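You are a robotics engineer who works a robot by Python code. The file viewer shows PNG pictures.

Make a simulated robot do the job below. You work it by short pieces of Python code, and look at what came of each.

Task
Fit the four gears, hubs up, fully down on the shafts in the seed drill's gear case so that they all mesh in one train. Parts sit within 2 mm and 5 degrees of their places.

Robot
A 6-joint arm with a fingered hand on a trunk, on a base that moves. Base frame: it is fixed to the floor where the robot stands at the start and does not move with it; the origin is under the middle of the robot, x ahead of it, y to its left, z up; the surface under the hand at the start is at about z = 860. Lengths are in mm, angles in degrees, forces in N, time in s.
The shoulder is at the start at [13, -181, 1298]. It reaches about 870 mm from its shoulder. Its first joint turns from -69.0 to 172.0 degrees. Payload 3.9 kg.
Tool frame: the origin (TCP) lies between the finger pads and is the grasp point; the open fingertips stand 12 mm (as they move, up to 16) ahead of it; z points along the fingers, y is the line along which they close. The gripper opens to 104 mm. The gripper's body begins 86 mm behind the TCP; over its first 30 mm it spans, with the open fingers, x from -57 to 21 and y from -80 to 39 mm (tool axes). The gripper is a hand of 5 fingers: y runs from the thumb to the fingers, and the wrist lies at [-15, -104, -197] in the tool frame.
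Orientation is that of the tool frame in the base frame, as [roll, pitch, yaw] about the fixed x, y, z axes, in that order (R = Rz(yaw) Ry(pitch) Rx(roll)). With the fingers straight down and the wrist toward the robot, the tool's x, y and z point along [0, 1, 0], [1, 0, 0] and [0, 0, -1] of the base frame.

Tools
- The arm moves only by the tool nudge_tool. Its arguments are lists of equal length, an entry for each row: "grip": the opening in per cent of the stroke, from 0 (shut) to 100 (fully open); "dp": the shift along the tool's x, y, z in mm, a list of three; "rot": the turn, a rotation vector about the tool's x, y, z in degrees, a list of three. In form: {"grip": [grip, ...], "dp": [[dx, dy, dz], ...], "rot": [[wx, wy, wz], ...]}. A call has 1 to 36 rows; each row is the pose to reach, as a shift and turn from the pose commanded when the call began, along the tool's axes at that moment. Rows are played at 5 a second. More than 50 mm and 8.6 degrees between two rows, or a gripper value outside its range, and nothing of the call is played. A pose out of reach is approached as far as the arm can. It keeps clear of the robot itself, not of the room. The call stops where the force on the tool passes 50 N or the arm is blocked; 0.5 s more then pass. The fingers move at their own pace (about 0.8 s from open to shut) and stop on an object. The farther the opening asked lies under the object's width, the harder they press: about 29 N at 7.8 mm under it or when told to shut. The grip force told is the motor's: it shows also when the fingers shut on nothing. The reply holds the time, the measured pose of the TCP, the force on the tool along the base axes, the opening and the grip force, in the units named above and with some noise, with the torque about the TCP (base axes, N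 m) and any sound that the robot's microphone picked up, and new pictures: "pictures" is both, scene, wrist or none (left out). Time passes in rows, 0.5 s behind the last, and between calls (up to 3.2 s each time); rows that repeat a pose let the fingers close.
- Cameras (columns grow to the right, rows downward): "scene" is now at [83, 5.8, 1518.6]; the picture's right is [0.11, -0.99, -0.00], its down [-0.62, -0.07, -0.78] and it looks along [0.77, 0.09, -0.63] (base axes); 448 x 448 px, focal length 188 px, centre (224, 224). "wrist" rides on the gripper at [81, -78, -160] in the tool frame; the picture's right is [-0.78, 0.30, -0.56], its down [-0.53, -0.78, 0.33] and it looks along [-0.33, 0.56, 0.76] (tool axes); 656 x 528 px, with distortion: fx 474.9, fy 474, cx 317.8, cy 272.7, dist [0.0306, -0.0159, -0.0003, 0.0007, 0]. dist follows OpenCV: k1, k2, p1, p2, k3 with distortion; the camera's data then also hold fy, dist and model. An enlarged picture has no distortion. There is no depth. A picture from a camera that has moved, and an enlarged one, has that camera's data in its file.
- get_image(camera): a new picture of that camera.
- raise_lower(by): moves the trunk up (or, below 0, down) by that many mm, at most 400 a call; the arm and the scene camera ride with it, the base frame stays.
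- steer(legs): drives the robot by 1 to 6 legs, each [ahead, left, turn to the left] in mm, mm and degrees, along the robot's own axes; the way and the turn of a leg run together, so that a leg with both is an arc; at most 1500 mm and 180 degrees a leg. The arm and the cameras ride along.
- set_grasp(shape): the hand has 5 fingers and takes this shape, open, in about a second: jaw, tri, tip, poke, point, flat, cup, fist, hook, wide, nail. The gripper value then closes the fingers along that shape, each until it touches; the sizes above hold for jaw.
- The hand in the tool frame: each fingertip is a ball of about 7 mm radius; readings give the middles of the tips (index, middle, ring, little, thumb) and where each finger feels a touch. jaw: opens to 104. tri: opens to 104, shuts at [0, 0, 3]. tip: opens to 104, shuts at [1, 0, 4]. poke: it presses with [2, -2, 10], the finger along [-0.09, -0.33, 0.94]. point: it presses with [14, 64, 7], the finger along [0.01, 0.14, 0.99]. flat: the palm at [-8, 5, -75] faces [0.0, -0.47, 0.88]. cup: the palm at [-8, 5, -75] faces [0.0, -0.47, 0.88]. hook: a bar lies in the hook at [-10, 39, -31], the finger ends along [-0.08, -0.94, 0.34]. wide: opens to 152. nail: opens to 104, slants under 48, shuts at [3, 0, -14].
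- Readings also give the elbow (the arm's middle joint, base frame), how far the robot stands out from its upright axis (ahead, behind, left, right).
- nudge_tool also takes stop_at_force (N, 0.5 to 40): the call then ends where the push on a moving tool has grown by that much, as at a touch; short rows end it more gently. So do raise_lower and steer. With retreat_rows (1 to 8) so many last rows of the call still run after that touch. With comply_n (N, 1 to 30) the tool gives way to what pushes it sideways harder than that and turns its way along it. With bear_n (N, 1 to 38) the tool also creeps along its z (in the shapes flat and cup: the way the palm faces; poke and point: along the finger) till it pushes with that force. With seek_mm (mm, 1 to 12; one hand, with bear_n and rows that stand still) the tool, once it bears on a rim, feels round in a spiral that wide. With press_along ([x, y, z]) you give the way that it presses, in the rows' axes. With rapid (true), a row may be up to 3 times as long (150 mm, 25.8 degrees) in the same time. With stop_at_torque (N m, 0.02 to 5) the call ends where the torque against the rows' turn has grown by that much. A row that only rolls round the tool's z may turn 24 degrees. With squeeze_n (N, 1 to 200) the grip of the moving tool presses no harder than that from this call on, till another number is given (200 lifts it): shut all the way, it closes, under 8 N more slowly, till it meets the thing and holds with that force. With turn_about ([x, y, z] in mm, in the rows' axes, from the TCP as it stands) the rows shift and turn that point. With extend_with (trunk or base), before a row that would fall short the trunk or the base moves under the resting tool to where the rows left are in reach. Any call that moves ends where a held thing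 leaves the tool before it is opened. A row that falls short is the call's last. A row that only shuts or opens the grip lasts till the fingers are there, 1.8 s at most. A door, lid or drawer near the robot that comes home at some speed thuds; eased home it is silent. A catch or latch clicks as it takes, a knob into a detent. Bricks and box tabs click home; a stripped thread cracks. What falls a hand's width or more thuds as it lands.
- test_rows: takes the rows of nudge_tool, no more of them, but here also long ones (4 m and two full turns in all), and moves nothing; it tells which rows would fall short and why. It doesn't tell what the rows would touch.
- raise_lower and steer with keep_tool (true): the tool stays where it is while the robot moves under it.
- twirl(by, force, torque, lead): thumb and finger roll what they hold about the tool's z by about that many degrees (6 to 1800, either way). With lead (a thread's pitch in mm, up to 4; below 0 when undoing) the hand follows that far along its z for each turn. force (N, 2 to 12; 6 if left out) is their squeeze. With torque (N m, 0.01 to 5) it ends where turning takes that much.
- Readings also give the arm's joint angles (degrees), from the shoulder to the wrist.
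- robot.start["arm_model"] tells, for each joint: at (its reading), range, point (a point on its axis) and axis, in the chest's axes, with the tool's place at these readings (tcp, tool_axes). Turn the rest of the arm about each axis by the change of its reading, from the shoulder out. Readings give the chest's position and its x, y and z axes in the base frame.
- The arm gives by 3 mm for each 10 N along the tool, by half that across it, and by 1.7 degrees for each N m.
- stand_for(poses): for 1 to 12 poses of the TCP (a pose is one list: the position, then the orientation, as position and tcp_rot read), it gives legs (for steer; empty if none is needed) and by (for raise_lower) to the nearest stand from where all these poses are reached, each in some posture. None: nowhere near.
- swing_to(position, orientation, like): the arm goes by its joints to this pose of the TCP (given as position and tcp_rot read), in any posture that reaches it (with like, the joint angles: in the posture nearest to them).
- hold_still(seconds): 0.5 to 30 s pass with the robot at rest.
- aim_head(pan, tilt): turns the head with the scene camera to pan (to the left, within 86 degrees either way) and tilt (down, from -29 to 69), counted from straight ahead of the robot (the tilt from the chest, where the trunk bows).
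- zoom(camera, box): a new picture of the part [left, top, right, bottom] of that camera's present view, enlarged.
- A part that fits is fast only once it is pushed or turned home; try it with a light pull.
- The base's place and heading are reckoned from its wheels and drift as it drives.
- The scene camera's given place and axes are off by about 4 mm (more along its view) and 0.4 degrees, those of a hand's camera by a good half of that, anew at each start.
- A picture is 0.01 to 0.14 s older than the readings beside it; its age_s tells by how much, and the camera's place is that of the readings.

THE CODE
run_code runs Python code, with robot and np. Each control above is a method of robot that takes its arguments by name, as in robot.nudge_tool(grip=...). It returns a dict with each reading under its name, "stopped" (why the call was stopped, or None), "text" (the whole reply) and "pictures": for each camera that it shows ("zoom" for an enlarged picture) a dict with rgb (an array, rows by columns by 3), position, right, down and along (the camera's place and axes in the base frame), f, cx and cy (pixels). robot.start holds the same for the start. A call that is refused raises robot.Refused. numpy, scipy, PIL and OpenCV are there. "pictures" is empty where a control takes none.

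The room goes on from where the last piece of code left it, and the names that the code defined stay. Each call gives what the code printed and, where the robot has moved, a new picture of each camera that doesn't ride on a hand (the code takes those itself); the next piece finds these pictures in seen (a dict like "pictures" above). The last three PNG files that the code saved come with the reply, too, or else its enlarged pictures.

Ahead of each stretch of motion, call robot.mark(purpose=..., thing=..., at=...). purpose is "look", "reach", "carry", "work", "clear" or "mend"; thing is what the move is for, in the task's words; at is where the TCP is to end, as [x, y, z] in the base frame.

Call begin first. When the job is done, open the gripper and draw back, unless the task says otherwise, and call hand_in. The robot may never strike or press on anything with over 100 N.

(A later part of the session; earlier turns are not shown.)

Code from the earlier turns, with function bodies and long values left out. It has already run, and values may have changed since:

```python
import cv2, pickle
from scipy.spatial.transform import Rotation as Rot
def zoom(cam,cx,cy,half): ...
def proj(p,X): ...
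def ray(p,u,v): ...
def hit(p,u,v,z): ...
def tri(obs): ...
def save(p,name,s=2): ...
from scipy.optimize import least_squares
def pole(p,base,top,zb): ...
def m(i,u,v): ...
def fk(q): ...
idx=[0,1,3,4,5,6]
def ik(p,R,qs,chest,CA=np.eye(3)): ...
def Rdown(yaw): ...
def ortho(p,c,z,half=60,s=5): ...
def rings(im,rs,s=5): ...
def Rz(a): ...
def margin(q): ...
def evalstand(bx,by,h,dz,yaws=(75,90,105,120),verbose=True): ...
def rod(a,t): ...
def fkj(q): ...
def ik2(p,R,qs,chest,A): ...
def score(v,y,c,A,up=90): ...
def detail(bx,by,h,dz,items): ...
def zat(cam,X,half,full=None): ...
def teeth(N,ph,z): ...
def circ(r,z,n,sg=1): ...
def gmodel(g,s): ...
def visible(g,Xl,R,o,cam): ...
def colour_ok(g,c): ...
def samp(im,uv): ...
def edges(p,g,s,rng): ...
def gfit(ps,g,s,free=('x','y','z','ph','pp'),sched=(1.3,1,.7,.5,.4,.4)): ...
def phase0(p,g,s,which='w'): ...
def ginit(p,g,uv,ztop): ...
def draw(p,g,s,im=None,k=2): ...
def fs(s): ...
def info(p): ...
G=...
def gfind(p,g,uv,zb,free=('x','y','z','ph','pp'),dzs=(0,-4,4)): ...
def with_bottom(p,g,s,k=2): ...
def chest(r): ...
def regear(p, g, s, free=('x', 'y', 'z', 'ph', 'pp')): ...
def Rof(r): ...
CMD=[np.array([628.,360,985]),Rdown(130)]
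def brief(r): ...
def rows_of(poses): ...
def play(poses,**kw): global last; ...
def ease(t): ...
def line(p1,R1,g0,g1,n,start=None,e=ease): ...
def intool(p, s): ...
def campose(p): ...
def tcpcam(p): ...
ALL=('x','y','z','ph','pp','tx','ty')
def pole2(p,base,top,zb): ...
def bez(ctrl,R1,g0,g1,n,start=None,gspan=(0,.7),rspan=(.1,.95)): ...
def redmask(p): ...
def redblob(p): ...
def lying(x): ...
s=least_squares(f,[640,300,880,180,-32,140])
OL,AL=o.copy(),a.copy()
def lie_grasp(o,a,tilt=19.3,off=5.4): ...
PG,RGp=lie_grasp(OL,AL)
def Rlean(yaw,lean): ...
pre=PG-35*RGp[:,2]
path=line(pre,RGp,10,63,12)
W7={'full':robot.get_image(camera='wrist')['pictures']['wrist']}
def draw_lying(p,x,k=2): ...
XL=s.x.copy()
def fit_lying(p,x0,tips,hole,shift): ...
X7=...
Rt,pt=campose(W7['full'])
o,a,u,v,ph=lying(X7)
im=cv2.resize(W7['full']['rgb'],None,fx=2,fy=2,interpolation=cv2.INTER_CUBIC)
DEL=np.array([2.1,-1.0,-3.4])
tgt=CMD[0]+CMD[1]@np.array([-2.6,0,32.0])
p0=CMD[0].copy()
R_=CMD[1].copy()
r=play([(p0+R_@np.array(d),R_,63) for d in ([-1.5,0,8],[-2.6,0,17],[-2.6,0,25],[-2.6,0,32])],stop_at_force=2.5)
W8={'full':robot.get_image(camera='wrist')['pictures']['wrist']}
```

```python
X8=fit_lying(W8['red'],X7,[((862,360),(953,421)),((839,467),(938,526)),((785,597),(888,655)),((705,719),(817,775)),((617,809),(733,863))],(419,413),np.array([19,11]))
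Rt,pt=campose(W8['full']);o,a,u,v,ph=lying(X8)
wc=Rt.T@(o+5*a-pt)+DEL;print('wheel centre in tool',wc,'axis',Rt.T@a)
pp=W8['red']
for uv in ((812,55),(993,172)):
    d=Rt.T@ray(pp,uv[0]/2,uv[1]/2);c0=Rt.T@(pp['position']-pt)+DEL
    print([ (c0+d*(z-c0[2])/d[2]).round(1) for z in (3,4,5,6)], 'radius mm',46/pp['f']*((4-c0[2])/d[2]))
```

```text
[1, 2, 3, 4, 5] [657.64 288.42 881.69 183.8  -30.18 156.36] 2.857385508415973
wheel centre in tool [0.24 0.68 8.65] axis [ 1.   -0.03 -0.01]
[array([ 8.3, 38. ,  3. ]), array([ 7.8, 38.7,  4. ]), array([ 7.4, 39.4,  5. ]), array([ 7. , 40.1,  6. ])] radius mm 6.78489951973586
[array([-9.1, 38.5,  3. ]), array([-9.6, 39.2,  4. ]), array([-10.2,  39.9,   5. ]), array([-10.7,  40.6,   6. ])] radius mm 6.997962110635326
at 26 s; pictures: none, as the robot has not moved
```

```python
robot.mark(purpose='mend',thing='red gear',at=[float(v) for v in CMD[0]])
r=play([(CMD[0].copy(),CMD[1],0)]*4,squeeze_n=5)
print(r['text'])
W9={'full':robot.get_image(camera='wrist')['pictures']['wrist']}
W9['red']=zat('wrist',OL+6*AL,85,W9['full'])
save(draw_lying(W9['red'],X8),'b.png',1)
```

```text
t 28.4 pos [645.5, 290.6, 889.4] rot [-160.9, 31.5, -177.5] F [-0.4, 1.0, 1.1] T [-0.01, -0.02, 0.0] open 25.0 gf 2.7 stopped None
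t: 28.4
position: [645.5, 290.6, 889.4]
tcp_rot: [-160.9, 31.5, -177.5]
wrist_force: [-0.4, 1.0, 1.1]
mean force: [0.14, 0.26, 0.68]
wrist_torque: [-0.01, -0.02, 0.0]
opening: 25.0
grasp_force: 2.7
shape: tri
fingertips: [[9.0, 25.1, 4.9], [-9.5, 6.8, 5.4], [-24.8, -7.2, -56.3], [-36.9, -8.5, -62.3], [0.2, -29.1, 2.6]]
touch: [[7.0, 20.5, 5.6], [-2.3, 8.8, 2.3], -, -, [2.3, -23.5, 5.9]]
joint angles: [37.3, -11.5, 0.0, 63.0, -16.4, -65.1, -51.7]
elbow: [286.8, 78.9, 1054.0]
joints allow a turn about the tool's z of: [20.0, -50.0]
trunk travel left (down, up): [-400.0, 57.0]
robot x, y, heading: [40.9, 23.0, 39.7]
stands out: [685.0, 320.0, 284.0, 294.0]
chest position: [19.3, 4.4, 1296.4]
chest axes: [[0.7704, 0.6375, -0.0113], [-0.6375, 0.7704, 0.0013], [0.0096, 0.0062, 0.9999]]
head pan, tilt: [-28.0, 44.1]
at 28 s; pictures: scene, b.png
```

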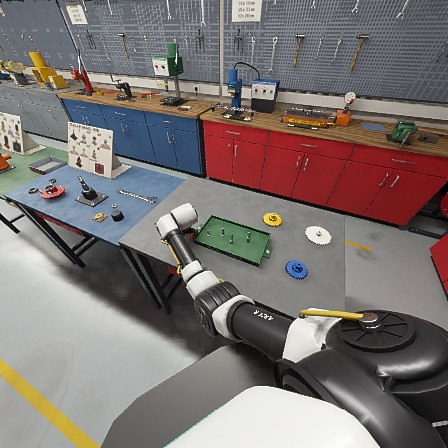

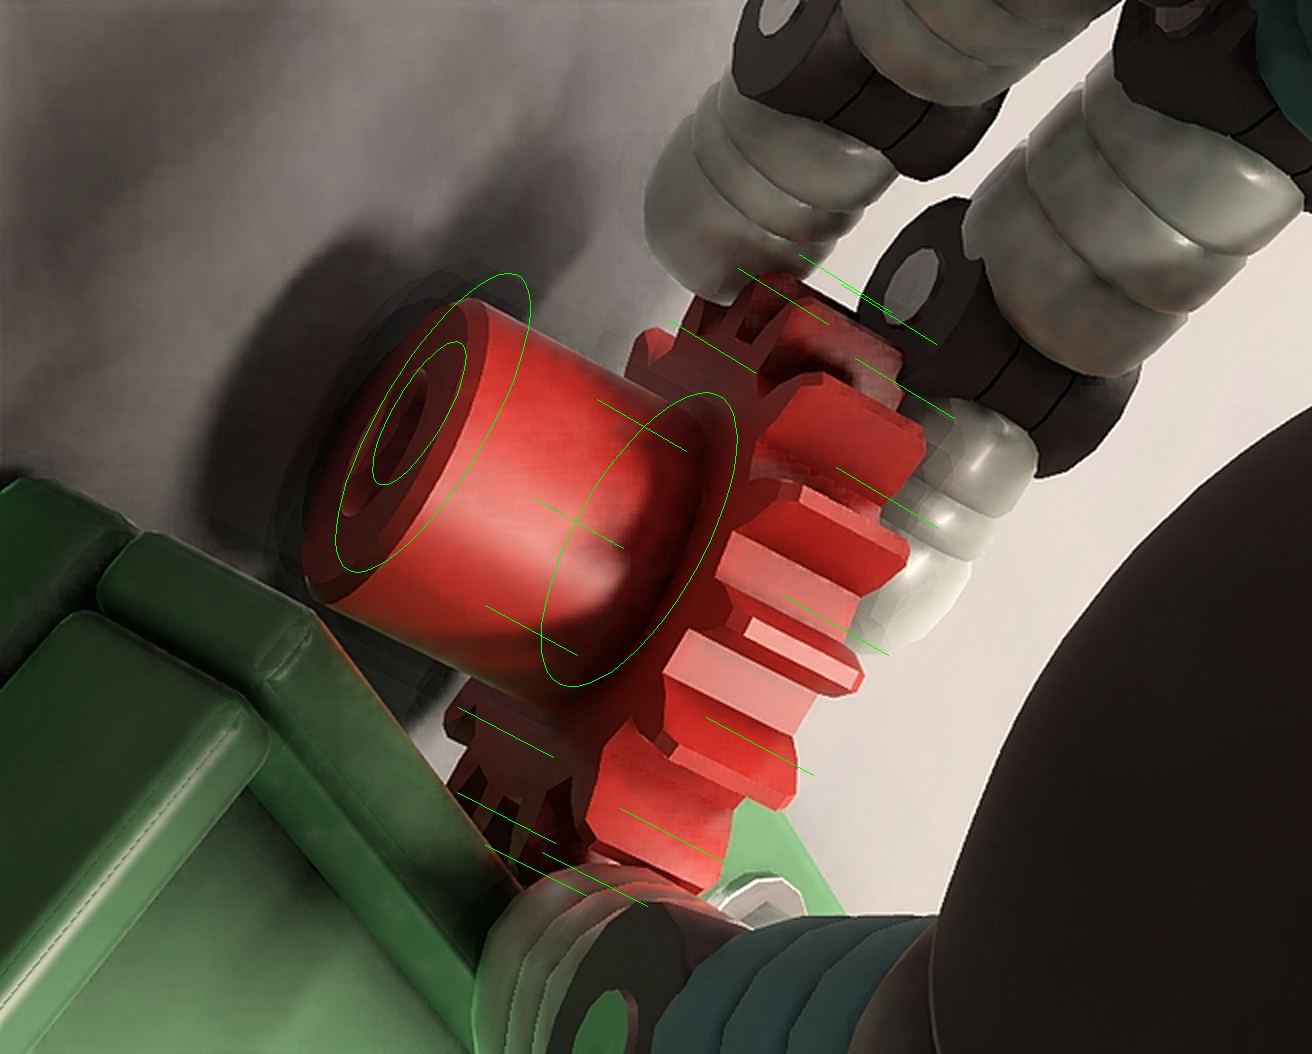

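```python
r=robot.hold_still(seconds=1);last=r;print(r['text'])
W9={'full':robot.get_image(camera='wrist')['pictures']['wrist']}
W9['red']=zat('wrist',OL+6*AL,85,W9['full'])
save(draw_lying(W9['red'],X8),'b.png',1)
```

```text
t: 29.4
position: [645.5, 290.0, 889.0]
tcp_rot: [-160.8, 31.5, -177.4]
wrist_force: [-0.1, -0.8, -0.3]
mean force: [0.37, 0.16, 0.8]
wrist_torque: [0.01, -0.01, 0.02]
opening: 25.0
grasp_force: 3.4
shape: tri
fingertips: [[9.1, 23.8, 3.9], [-8.6, 5.9, 3.3], [-24.9, -5.9, -62.1], [-36.3, -7.0, -66.8], [-0.2, -27.3, 2.9]]
touch: [[6.6, 20.5, 2.7], [-2.5, 10.0, 1.3], -, -, [-0.1, -21.8, 3.1]]
joint angles: [37.3, -11.5, 0.0, 63.0, -16.5, -65.1, -51.7]
elbow: [286.8, 78.9, 1054.0]
trunk travel left (down, up): [-400.0, 57.0]
robot x, y, heading: [40.9, 23.0, 39.7]
stands out: [682.0, 320.0, 284.0, 294.0]
chest position: [19.3, 4.1, 1296.4]
chest axes: [[0.7704, 0.6375, -0.0112], [-0.6375, 0.7705, 0.0015], [0.0096, 0.006, 0.9999]]
head pan, tilt: [-28.0, 44.1]
at 29 s; pictures: scene, b.png
```

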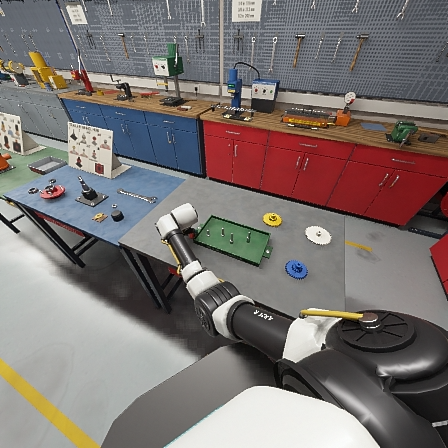

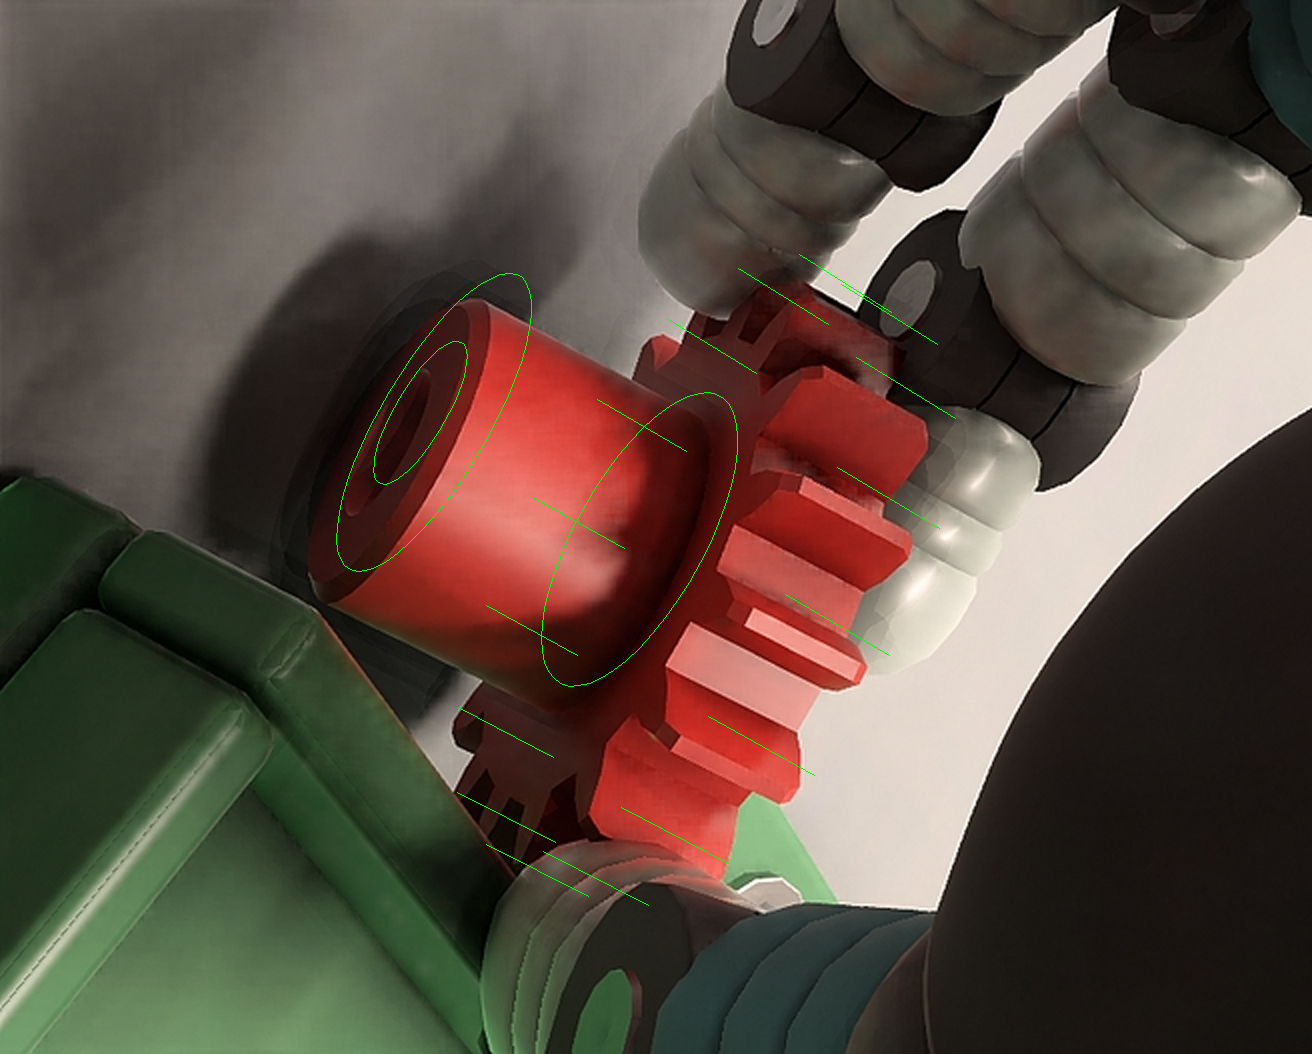

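```python
tgt=CMD[0]+np.array([-6,16,10.])
robot.mark(purpose='mend',thing='red gear',at=[float(v) for v in tgt])
r=play(line(tgt,CMD[1],0,0,5));print(r['fingertips'],r.get('touch'))
W10={'full':robot.get_image(camera='wrist')['pictures']['wrist']}
Rt,pt=campose(W10['full'])
W10['red']=zat('wrist',pt+Rt@[4,0,10],85,W10['full'])
save(W10['red'],'b.png',2)
```

```text
t 30.9 pos [640.0, 308.1, 898.8] rot [-160.9, 31.5, -177.5] F [-0.3, 0.8, 0.0] T [-0.02, 0.02, 0.0] open 24.9 gf 3.6 stopped None
[[9.1, 23.8, 3.9], [-8.6, 5.9, 3.3], [-24.9, -5.9, -62.1], [-36.3, -7.0, -66.8], [0.0, -26.2, 3.2]] [[5.7, 22.2, 3.0], [-2.6, 10.5, 1.6], None, None, [-0.2, -21.1, 2.3]]
at 31 s; pictures: scene, b.png
```

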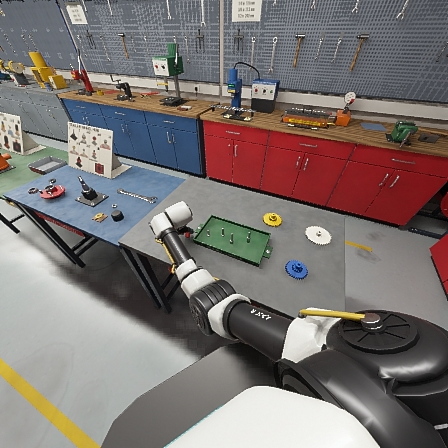

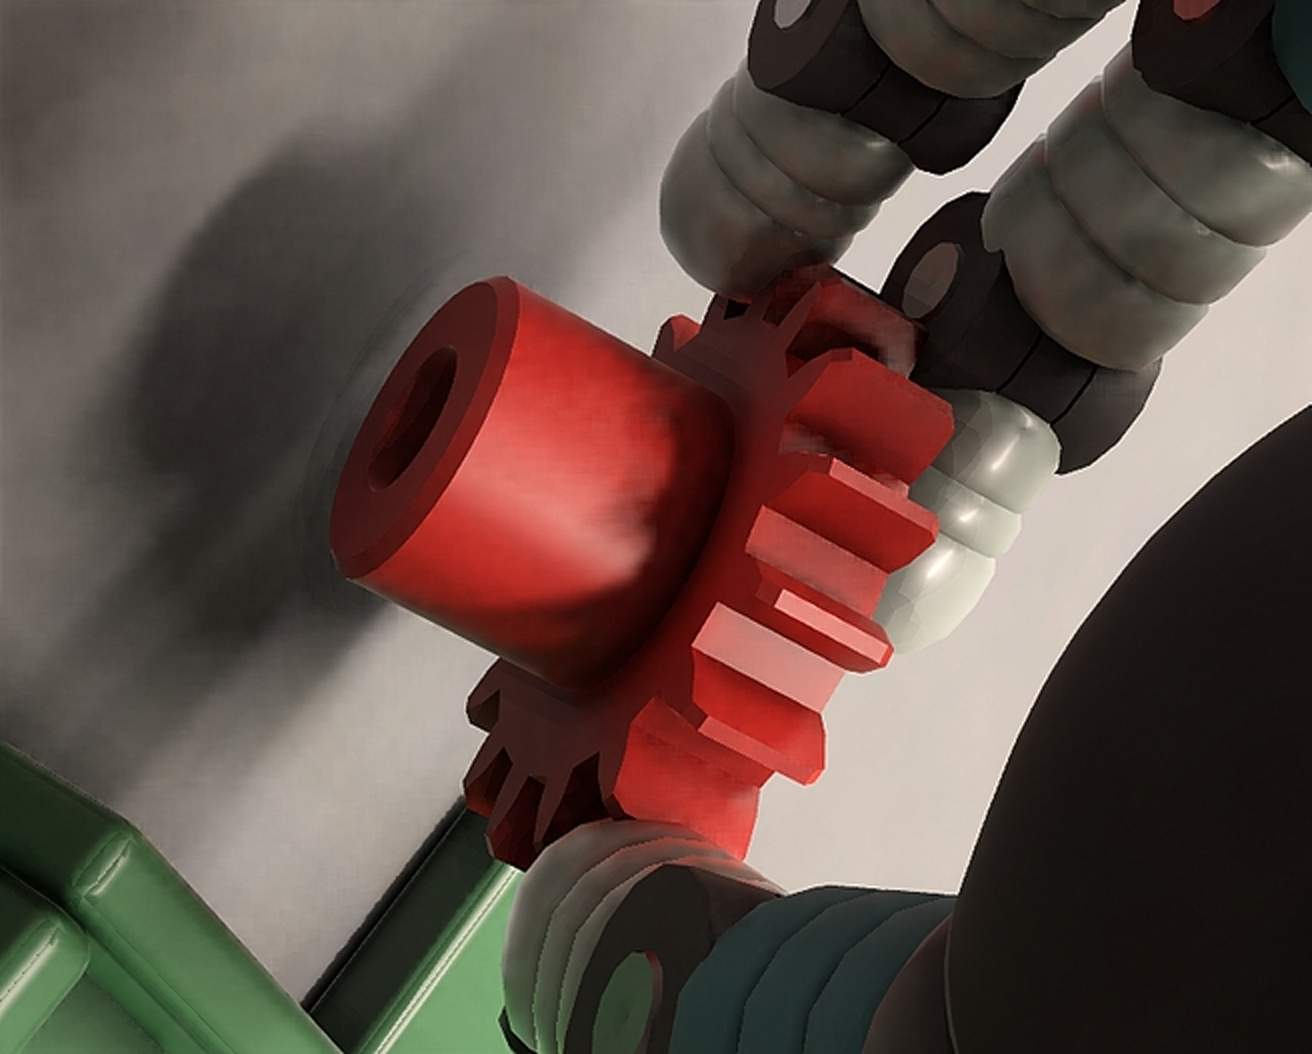

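```python
HP={'knuckle':([-58,45,-35],0),'knuckle2':([-58,0,-55],0),'b1':([-57,39,-86],0),'b2':([-57,-80,-86],0),'b3':([-57,-80,-116],0),'b4':([21,-80,-86],0),'b5':([21,39,-86],0),'thumb':([0,-55,-45],18),'wrist':([-15,-104,-197],60),'cam':([81,-78,-160],35)}
SH=np.array([[660,214,908],[674,150,920],[639,104,932],[661,34,932.]])
def clearance(p,R):
    out={}
    for k,(v,rad) in HP.items():
        X=p+R@np.array(v,float);d=X[2]-860
        inside=(X[1]-rad<272-(X[0]-611)*.205+3)&(X[0]+rad>611+(X[1]-271)*.205-3)
        if inside: d=min(d,X[2]-885)
        for s_ in SH: d=min(d,np.linalg.norm(X-[s_[0],s_[1],min(X[2],s_[2])])-5)
        out[k]=d-rad
    k=min(out,key=out.get);return k,round(out[k])
RL=Rlean(122,45);PL=np.array([608,348,896.])
path=bez([[628,335,904],[612,347,902],PL],RL,0,0,20,rspan=(0,1))
qq=np.array(last['joint angles']);c,A=chest(last)
for p_,R_,g in path[::2]+[path[-1],(PL-[0,0,14],RL,0)]:
    qq,e,el=ik2(p_,R_,qq,c,A);print(p_.round(),clearance(p_,R_),qq[idx].round(),round(e,1),el.round())
print(robot.test_rows(**rows_of(path))['text'])
```

```text
[639. 309. 899.] ('thumb', 47) [ 39. -13.  61. -17. -65. -50.] 0.1 [ 290.   92. 1064.]
[638. 311. 899.] ('thumb', 47) [ 40. -12.  61. -14. -66. -47.] 0.0 [ 296.   91. 1067.]
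[636. 316. 900.] ('thumb', 47) [ 41. -10.  61.  -8. -68. -41.] 0.0 [ 306.   87. 1070.]
[633. 322. 901.] ('thumb', 46) [ 42.  -8.  61.  -1. -69. -32.] 0.0 [ 318.   81. 1072.]
[629. 328. 901.] ('thumb', 44) [ 42.  -6.  62.   8. -69. -23.] 0.0 [ 329.   70. 1071.]
[624. 334. 902.] ('thumb', 41) [ 41.  -3.  63.  17. -68. -13.] 0.0 [ 335.   56. 1066.]
[619. 340. 901.] ('b2', 54) [ 39.  -1.  65.  24. -66.  -3.] 0.0 [ 336.   41. 1057.]
[614. 344. 900.] ('knuckle', 40) [ 37.   1.  67.  31. -62.   5.] 0.0 [ 334.   28. 1047.]
[610. 347. 898.] ('knuckle', 28) [ 34.   2.  68.  35. -59.  11.] 0.0 [ 329.   17. 1039.]
[608. 348. 896.] ('knuckle', 21) [ 33.   2.  69.  37. -57.  14.] 0.0 [ 326.   11. 1034.]
[608. 348. 896.] ('knuckle', 20) [ 33.   2.  69.  38. -57.  15.] 0.0 [ 325.   11. 1033.]
[608. 348. 882.] ('knuckle', 6) [ 33.   2.  66.  39. -55.  13.] 0.0 [ 326.   11. 1034.]
every row is in reach
fingertips at the last pose, as now bent (base frame): [[623.0, 368.0, 900.0], [615.0, 347.0, 888.0], [635.0, 292.0, 922.0], [640.0, 282.0, 918.0], [584.0, 335.0, 894.0]]
at 31 s; pictures: scene
```

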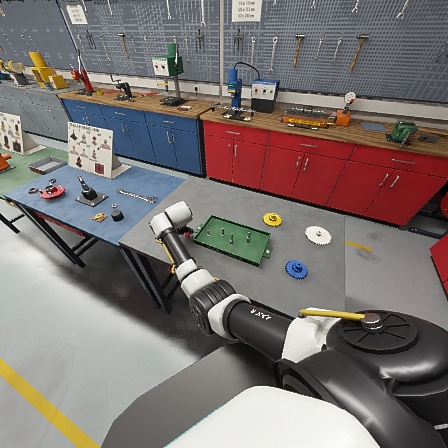

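```python
robot.mark(purpose='mend',thing='red gear',at=[float(v) for v in PL])
r=play(path);print(r['fingertips'],r.get('touch'))
W11={'full':robot.get_image(camera='wrist')['pictures']['wrist']}
Rt,pt=campose(W11['full'])
W11['red']=zat('wrist',pt+Rt@[4,0,10],85,W11['full'])
S11={'z':zat('scene',[620,310,900],37)}
save(W11['red'],'b.png',1.5);save(S11['z'],'c.png',2)
```

```text
t 35.4 pos [607.3, 347.1, 897.0] rot [179.9, -44.8, 122.2] F [0.2, 0.0, 0.2] T [-0.02, 0.01, 0.01] open 23.0 gf 3.7 stopped None
[[9.1, 23.8, 3.9], [-9.5, 6.3, 3.8], [-24.9, -5.9, -62.1], [-36.3, -7.0, -66.8], [-0.9, -25.8, 2.5]] [[6.1, 20.7, 2.8], [-2.8, 10.5, 2.4], None, None, [-0.8, -21.3, 2.4]]
at 35 s; pictures: scene, b.png, c.png
```

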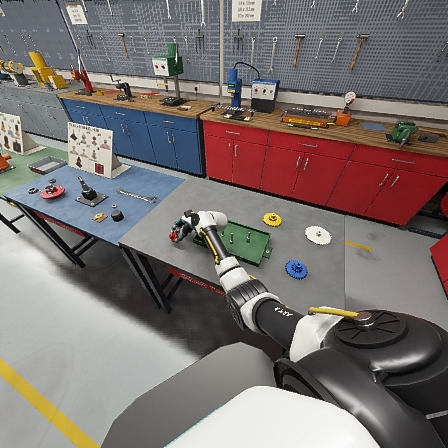

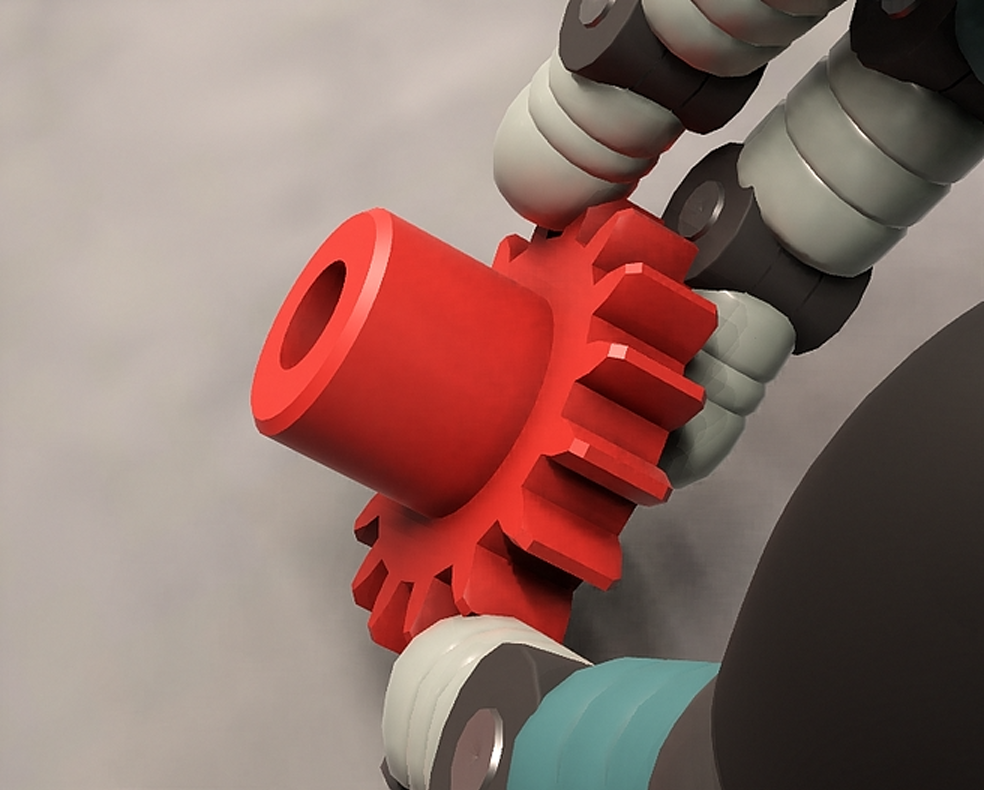

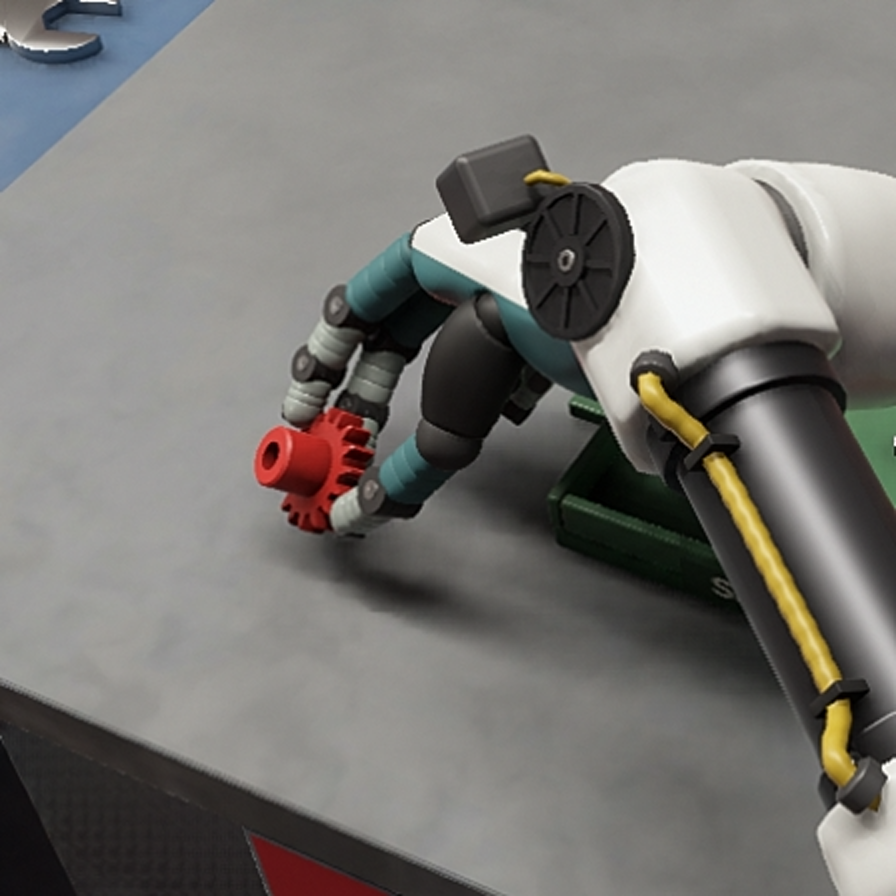

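```python
p=W11['red'];tp=[((633,268),(714,314)),((618,351),(702,396)),((580,449),(667,493)),((533,548),(615,585))]
Rt,pt=campose(W11['full'])
def f(x):
    o,a,u,v,ph=lying(x);e=[]
    for k,(h,b) in enumerate(tp):
        t=ph-k*np.radians(22.5);e+=list(proj(p,o+22.1*(u*np.cos(t)+v*np.sin(t))+a*9.6)[0]-np.array(h)/1.5)+list(proj(p,o+22.4*(u*np.cos(t)+v*np.sin(t))+a*.8)[0]-np.array(b)/1.5)
    return np.array(e+list(2*(proj(p,o+28*a)[0]-np.array([313,314])/1.5)))
s=min((least_squares(f,list(pt+Rt@[-4,0,10])+[122,45,ph0]) for ph0 in (90,120,150)),key=lambda s:s.cost);print(s.x,np.abs(s.fun).max())
o,a,u,v,ph=lying(s.x);ot=Rt.T@(o-pt)+DEL;print('flat centre in tool',ot,'axis',Rt.T@a)
low=(Rt@ot-21.7*v)[2];print('low rim under TCP',low)
zt=860-low-1
robot.mark(purpose='mend',thing='red gear',at=[608,348,float(zt)])
r=play([(np.array([608,348,z]),RL,0) for z in np.linspace(896,zt,5)[1:]],stop_at_force=2);print(r['fingertips'],r.get('touch'))
W12={'full':robot.get_image(camera='wrist')['pictures']['wrist']}
Rt,pt=campose(W12['full'])
W12['red']=zat('wrist',pt+Rt@[4,0,10],85,W12['full'])
S12={'z':zat('scene',[615,330,890],25)}
save(W12['red'],'b.png',1.5);save(S12['z'],'c.png',2)
```

```text
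[606.36 350.89 883.4  128.1   45.4  107.48] 4.2497542844166105
flat centre in tool [-4.31  0.47  9.93] axis [ 1.   -0.07 -0.01]
low rim under TCP -25.30625113441441
t 36.5 pos [607.2, 347.4, 884.5] rot [179.9, -44.8, 122.3] F [-0.8, -0.1, 0.1] T [0.02, -0.03, -0.01] open 23.0 gf 3.3 stopped None
[[9.1, 23.8, 3.9], [-9.5, 6.3, 3.8], [-24.9, -5.9, -62.1], [-36.3, -7.0, -66.8], [-0.9, -25.8, 2.5]] [[6.2, 20.9, 3.3], [-2.5, 11.2, 1.8], None, None, [-0.8, -21.3, 2.5]]
at 37 s; pictures: scene, b.png, c.png
```

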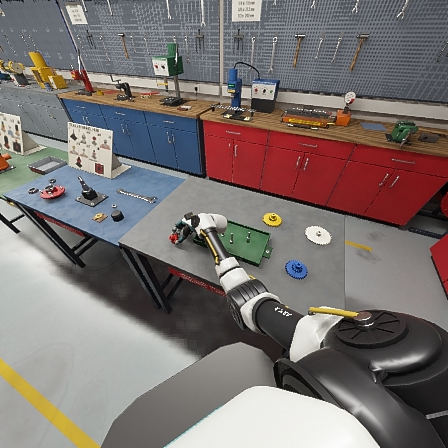

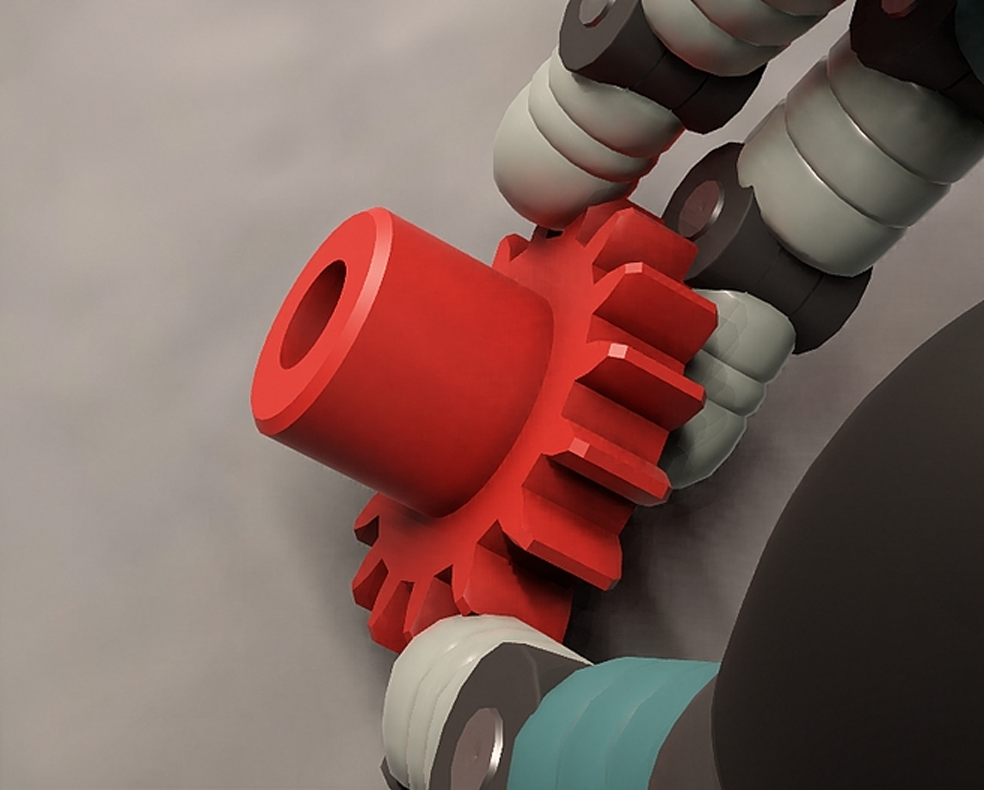

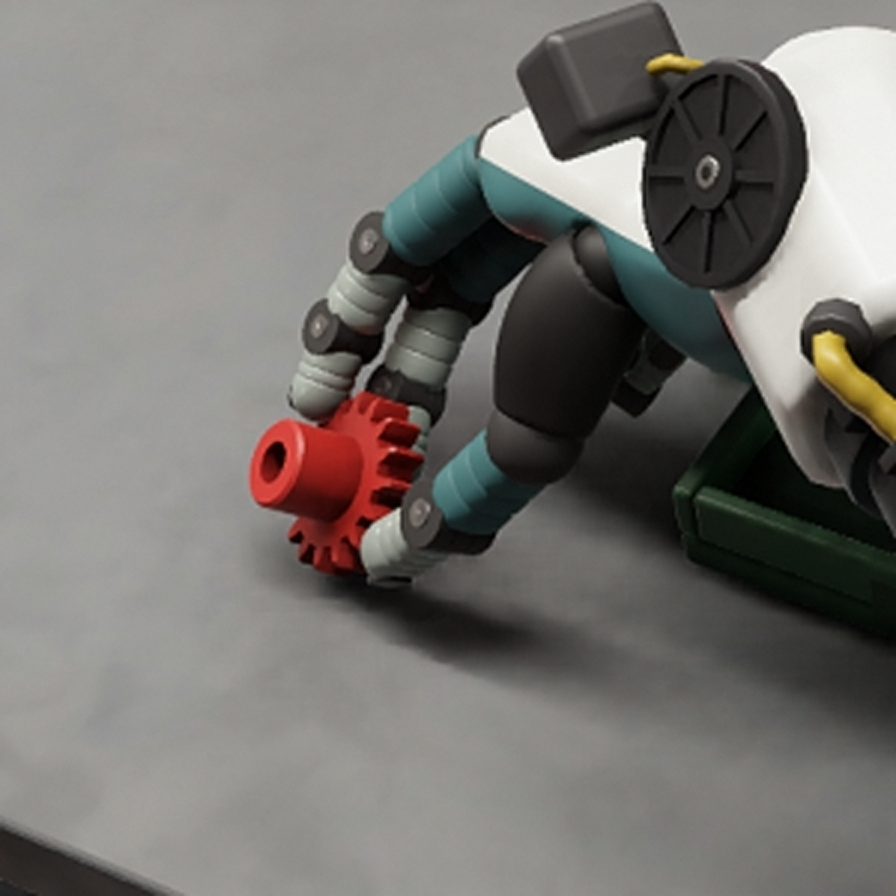

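```python
robot.mark(purpose='mend',thing='red gear',at=[608,348,880])
r=play([(np.array([608,348,z]),RL,0) for z in (883,881.7,880.4,879)],stop_at_force=1.6);print(r['fingertips'],r.get('touch'))
W13={'full':robot.get_image(camera='wrist')['pictures']['wrist']}
Rt,pt=campose(W13['full']);print(tcpcam(W13['full']))
W13['red']=zat('wrist',pt+Rt@[4,0,10],85,W13['full'])
save(W13['red'],'b.png',1.5)
```

```text
t 37.7 pos [608.7, 347.8, 883.4] rot [180.0, -44.8, 122.0] F [-0.1, -1.1, 0.8] T [0.03, 0.02, 0.0] open 23.6 gf 3.4 stopped stopped in row 4: the force on the tool changed by as much as was asked; the commanded pose now lies on the row's line, as far along as the tool got
[[9.1, 23.8, 3.9], [-8.5, 7.1, 3.3], [-24.9, -5.9, -62.1], [-36.3, -7.0, -66.8], [-0.9, -25.8, 2.5]] [[6.6, 21.7, 4.4], [-4.1, 12.4, -1.6], None, None, [0.0, -20.5, 2.5]]
(array([608.28, 345.94, 881.43]), array([179.94, -44.87, 122.16]))
at 38 s; pictures: scene, b.png
```

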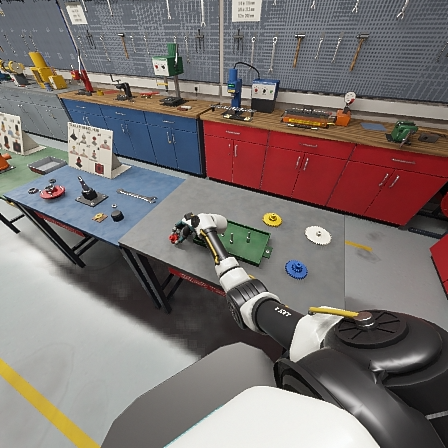

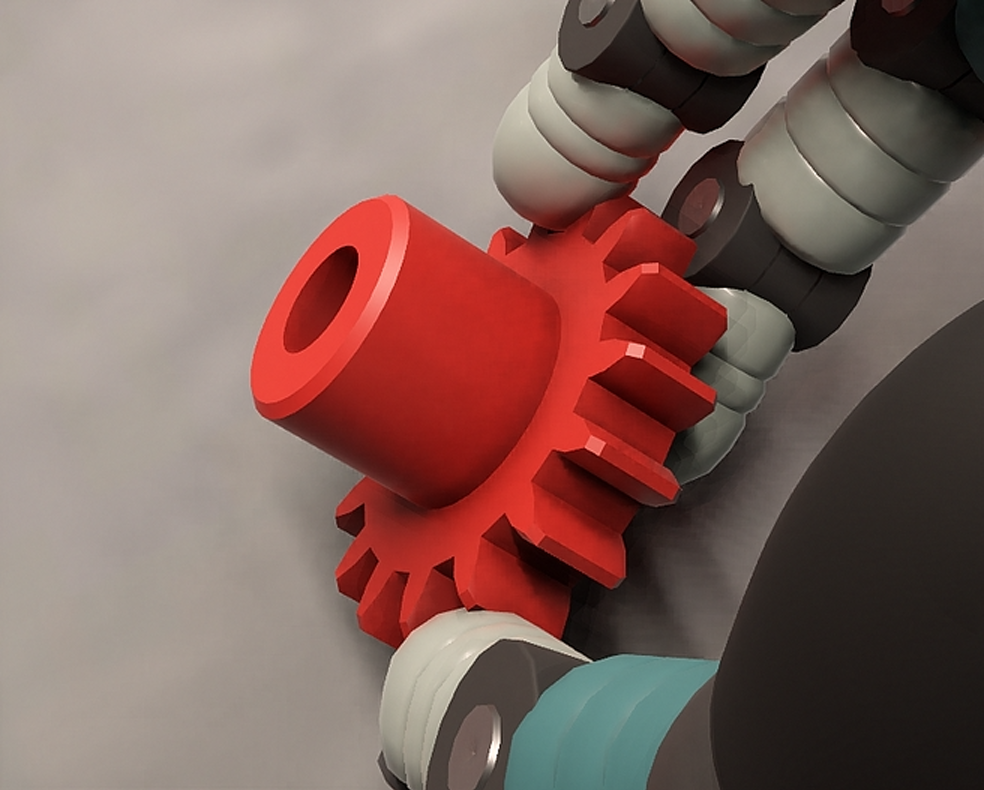

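```python
CMD[0],CMD[1]=np.array([608,348,882.2]),RL
robot.mark(purpose='mend',thing='red gear',at=[608,348,882])
r=play([(CMD[0].copy(),RL,72)]*2);print(r['fingertips'],r.get('touch'))
W14={'full':robot.get_image(camera='wrist')['pictures']['wrist']}
S14={'z':zat('scene',[615,330,890],25)}
save(W14['full'],'b.png',1.5);save(S14['z'],'c.png',2)
```

```text
t 39.5 pos [608.8, 347.9, 883.4] rot [180.0, -44.8, 122.0] F [0.4, 0.0, -0.1] T [0.02, -0.05, 0.0] open 76.6 gf 0.1 stopped None
[[8.0, 45.0, 3.9], [-8.2, 44.7, 3.8], [-25.2, -6.9, -56.2], [-37.0, -9.2, -62.5], [-0.3, -44.5, 3.1]] None
at 40 s; pictures: scene, b.png, c.png
```

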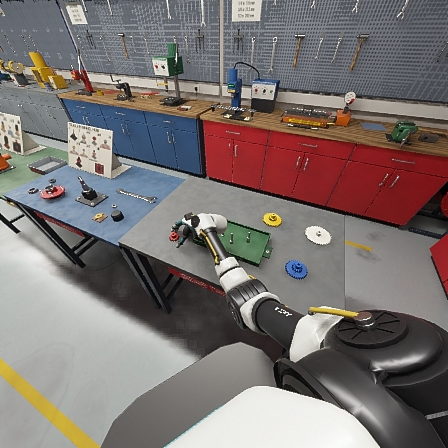

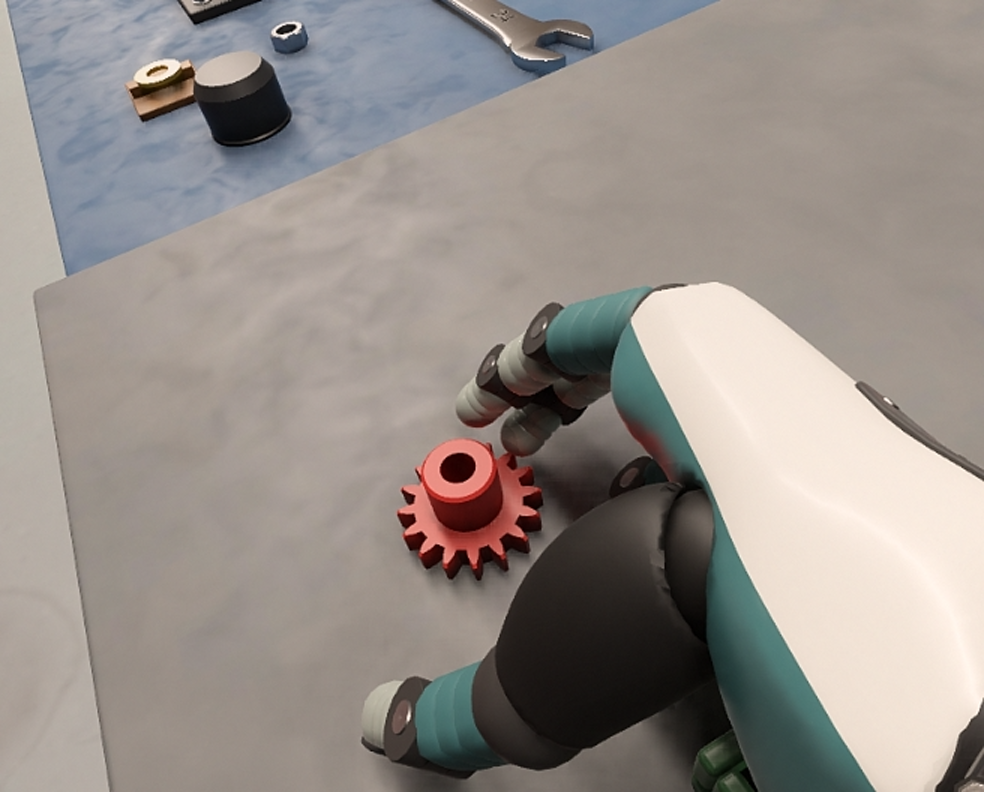

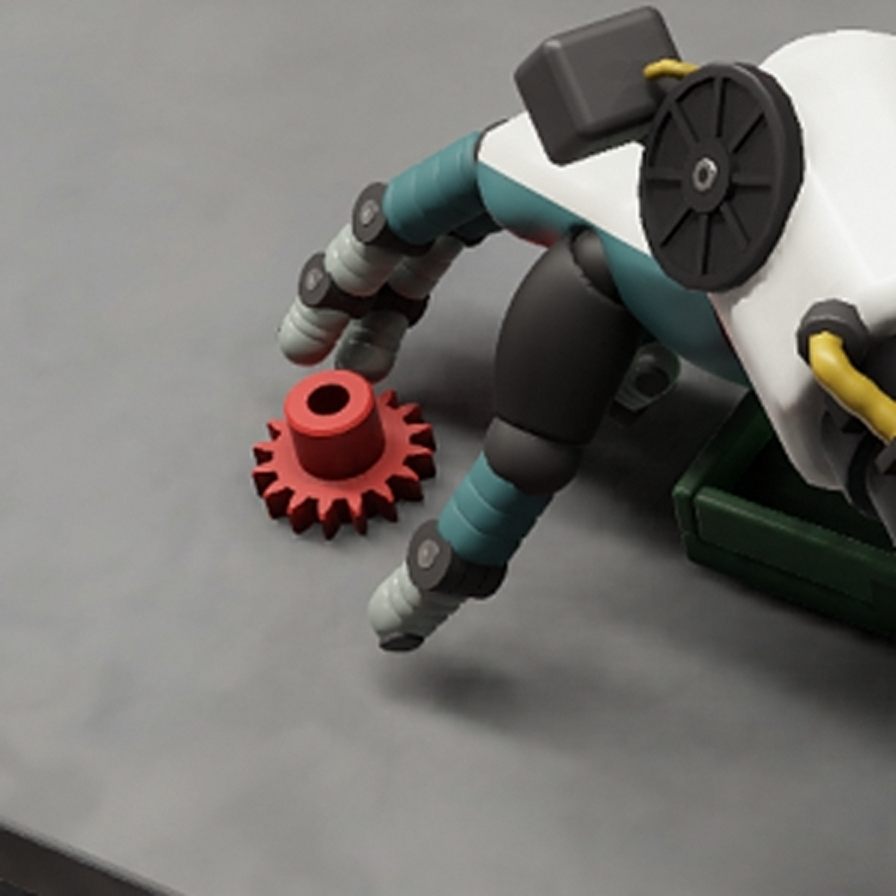

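```python
W14['red']=zat('wrist',hit(W14['full'],312,338,870),62,W14['full'])
uv=proj(W14['red'],hit(W14['full'],458/1.5,467/1.5,886))[0]
sr14=gfind(W14['red'],'red',uv,858);print(fs(sr14))
print(fs(gfit(W14['red'],'red',sr14,ALL)))
Rt,pt=campose(W14['full']);print('tcp',pt,'corr',Rt@DEL,'gear in tool',Rt.T@(np.array([sr14['x'],sr14['y'],sr14['z']])-pt)+DEL)
save(draw(W14['red'],'red',sr14),'b.png',.7)
```

```text
{'x': 621.83, 'y': 363.81, 'z': 854.58, 'tx': 0.0, 'ty': 0.0, 'ph': 9.81, 'pp': 0.0, 'res': 0.03, 'np': 133.0, 'inl': 122.0}
{'x': 621.86, 'y': 363.81, 'z': 854.42, 'tx': -0.27, 'ty': 0.04, 'ph': 9.75, 'pp': 0.0, 'res': 0.02, 'np': 138.0, 'inl': 131.0}
tcp [608.33 346.05 881.47] corr [-0.37 -1.3   3.89] gear in tool [-11.32  19.84  21.23]
at 40 s; pictures: b.png
```

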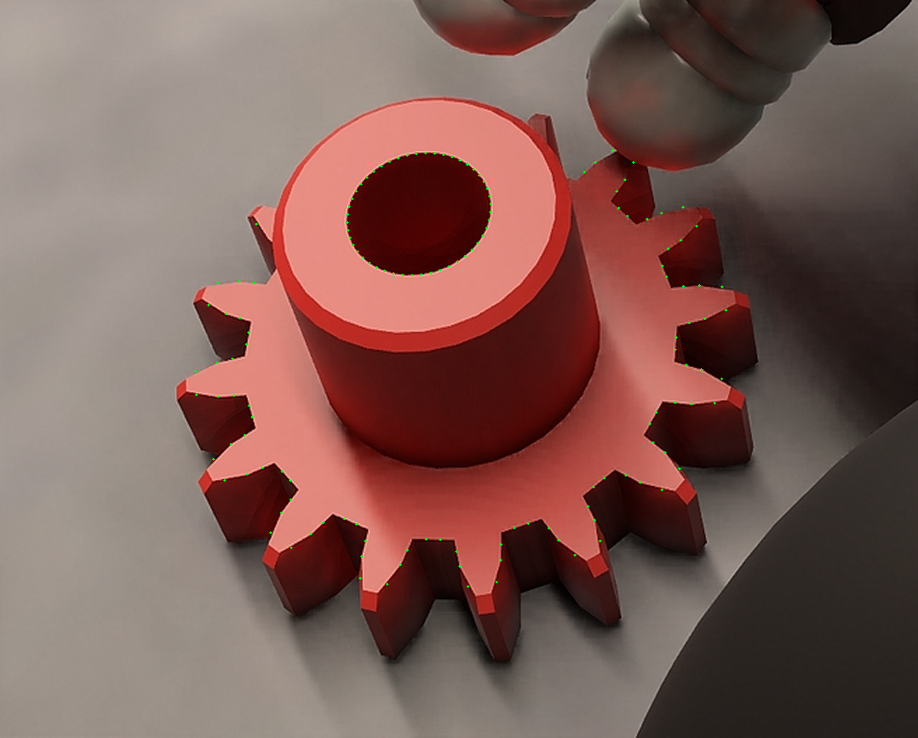

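```python
tgt=np.array([621.6,364,884.8])
robot.mark(purpose='mend',thing='red gear',at=[float(v) for v in tgt])
r=play(bez([[615,357,892],tgt],Rdown(122),72,48,10,gspan=(.4,1),rspan=(0,1)));print(r['fingertips'],r.get('touch'))
def look(g,X,half,s0,free=('x','y','z','ph','pp')):
    f=robot.get_image(camera='wrist')['pictures']['wrist'];z=zat('wrist',X,half,f)
    s=regear(z,g,s0,free);Rt,pt=campose(f);R=Rot.from_rotvec(np.radians([s['tx'],s['ty'],0])).as_matrix()
    o=Rt.T@(np.array([s['x'],s['y'],s['z']])-pt)+DEL;ax=Rt.T@R[:,2]
    print(g,fs(s));print('  foot in tool',o,'hub top in tool',o+ax*G[g]['H'],'tilt deg (x,y)',np.degrees(ax[:2]),'tcp by cam',*tcpcam(f))
    return dict(full=f,z=z,s=s,o=o,ax=ax,Rt=Rt,pt=pt)
L=look('red',[621,364,873],80,{**sr14,'x':620,'y':362,'z':856.5})
save(draw(L['z'],'red',L['s']),'b.png',.7)
```

```text
t 42.0 pos [618.7, 362.9, 886.0] rot [179.8, 0.0, 122.1] F [-0.8, 0.3, -0.4] T [0.01, 0.0, -0.05] open 49.2 gf 0.1 stopped None
[[8.8, 31.3, 3.9], [-7.9, 30.8, 4.0], [-25.2, -6.9, -56.2], [-36.1, -7.4, -61.8], [0.1, -32.8, 3.1]] None
red {'x': 621.7, 'y': 363.01, 'z': 855.85, 'tx': 0.0, 'ty': 0.0, 'ph': 10.23, 'pp': 0.0, 'res': 0.02, 'np': 124.0, 'inl': 121.0}
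  foot in tool [ 1.48  0.33 24.78] hub top in tool [ 1.48  0.41 -3.22] tilt deg (x,y) [-0.01  0.15] tcp by cam [620.18 362.78 884.02] [179.85   0.01 122.21]
at 42 s; pictures: scene, b.png
```

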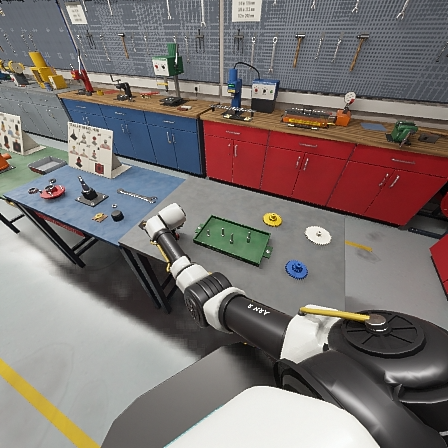

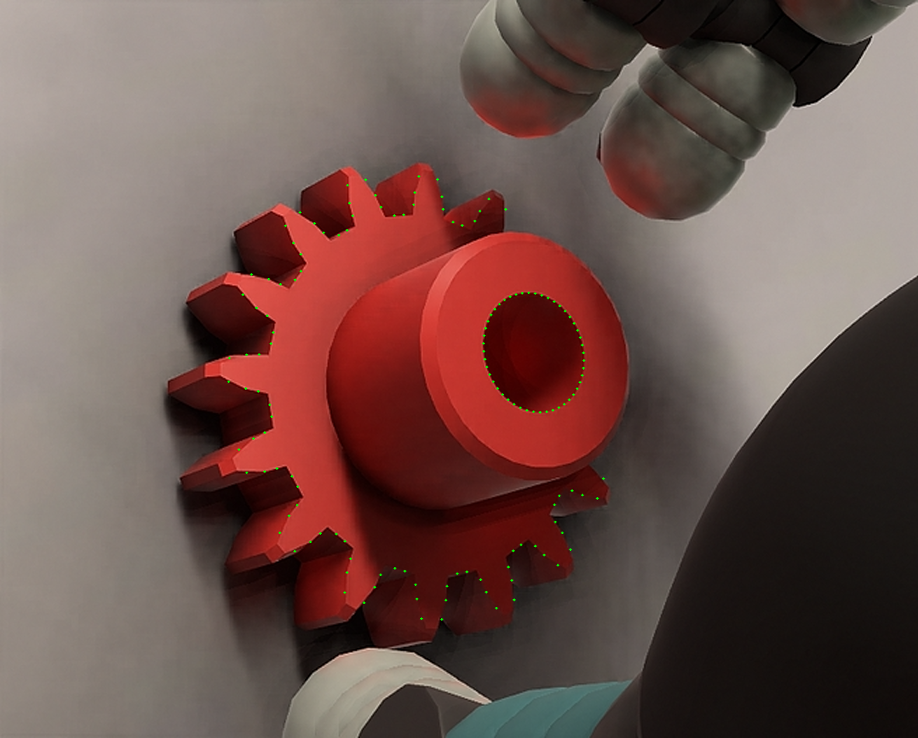

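```python
tgt=CMD[0]+CMD[1]@np.array([1.4,0,.8])
robot.mark(purpose='mend',thing='red gear',at=[float(v) for v in tgt])
r=play([(tgt,CMD[1],48)]+[(tgt,CMD[1],0)]*6,squeeze_n=7);print(r['fingertips'],r.get('touch'))
L=look('red',[621,364,873],80,L['s'],ALL)
save(draw(L['z'],'red',L['s']),'b.png',.8)
```

```text
t 45.0 pos [618.8, 364.6, 883.9] rot [179.8, 0.0, 122.1] F [0.4, 0.7, 0.6] T [-0.02, 0.0, 0.02] open 15.0 gf 6.8 stopped None
[[9.6, 12.7, 4.5], [-8.2, 13.9, 3.8], [-24.8, -5.5, -64.7], [-36.4, -6.6, -68.4], [0.6, -16.1, 3.4]] [[5.9, 9.7, 4.7], [-6.5, 9.3, 4.0], None, None, [1.4, -10.2, 3.2]]
red {'x': 620.7, 'y': 362.41, 'z': 856.33, 'tx': -0.35, 'ty': 1.42, 'ph': 6.93, 'pp': 0.0, 'res': 0.02, 'np': 73.0, 'inl': 70.0}
  foot in tool [-0.25 -1.25 23.76] hub top in tool [-0.38 -0.48 -4.23] tilt deg (x,y) [-0.27  1.57] tcp by cam [619.64 364.41 883.49] [179.82  -0.19 122.16]
at 45 s; pictures: scene, b.png
```

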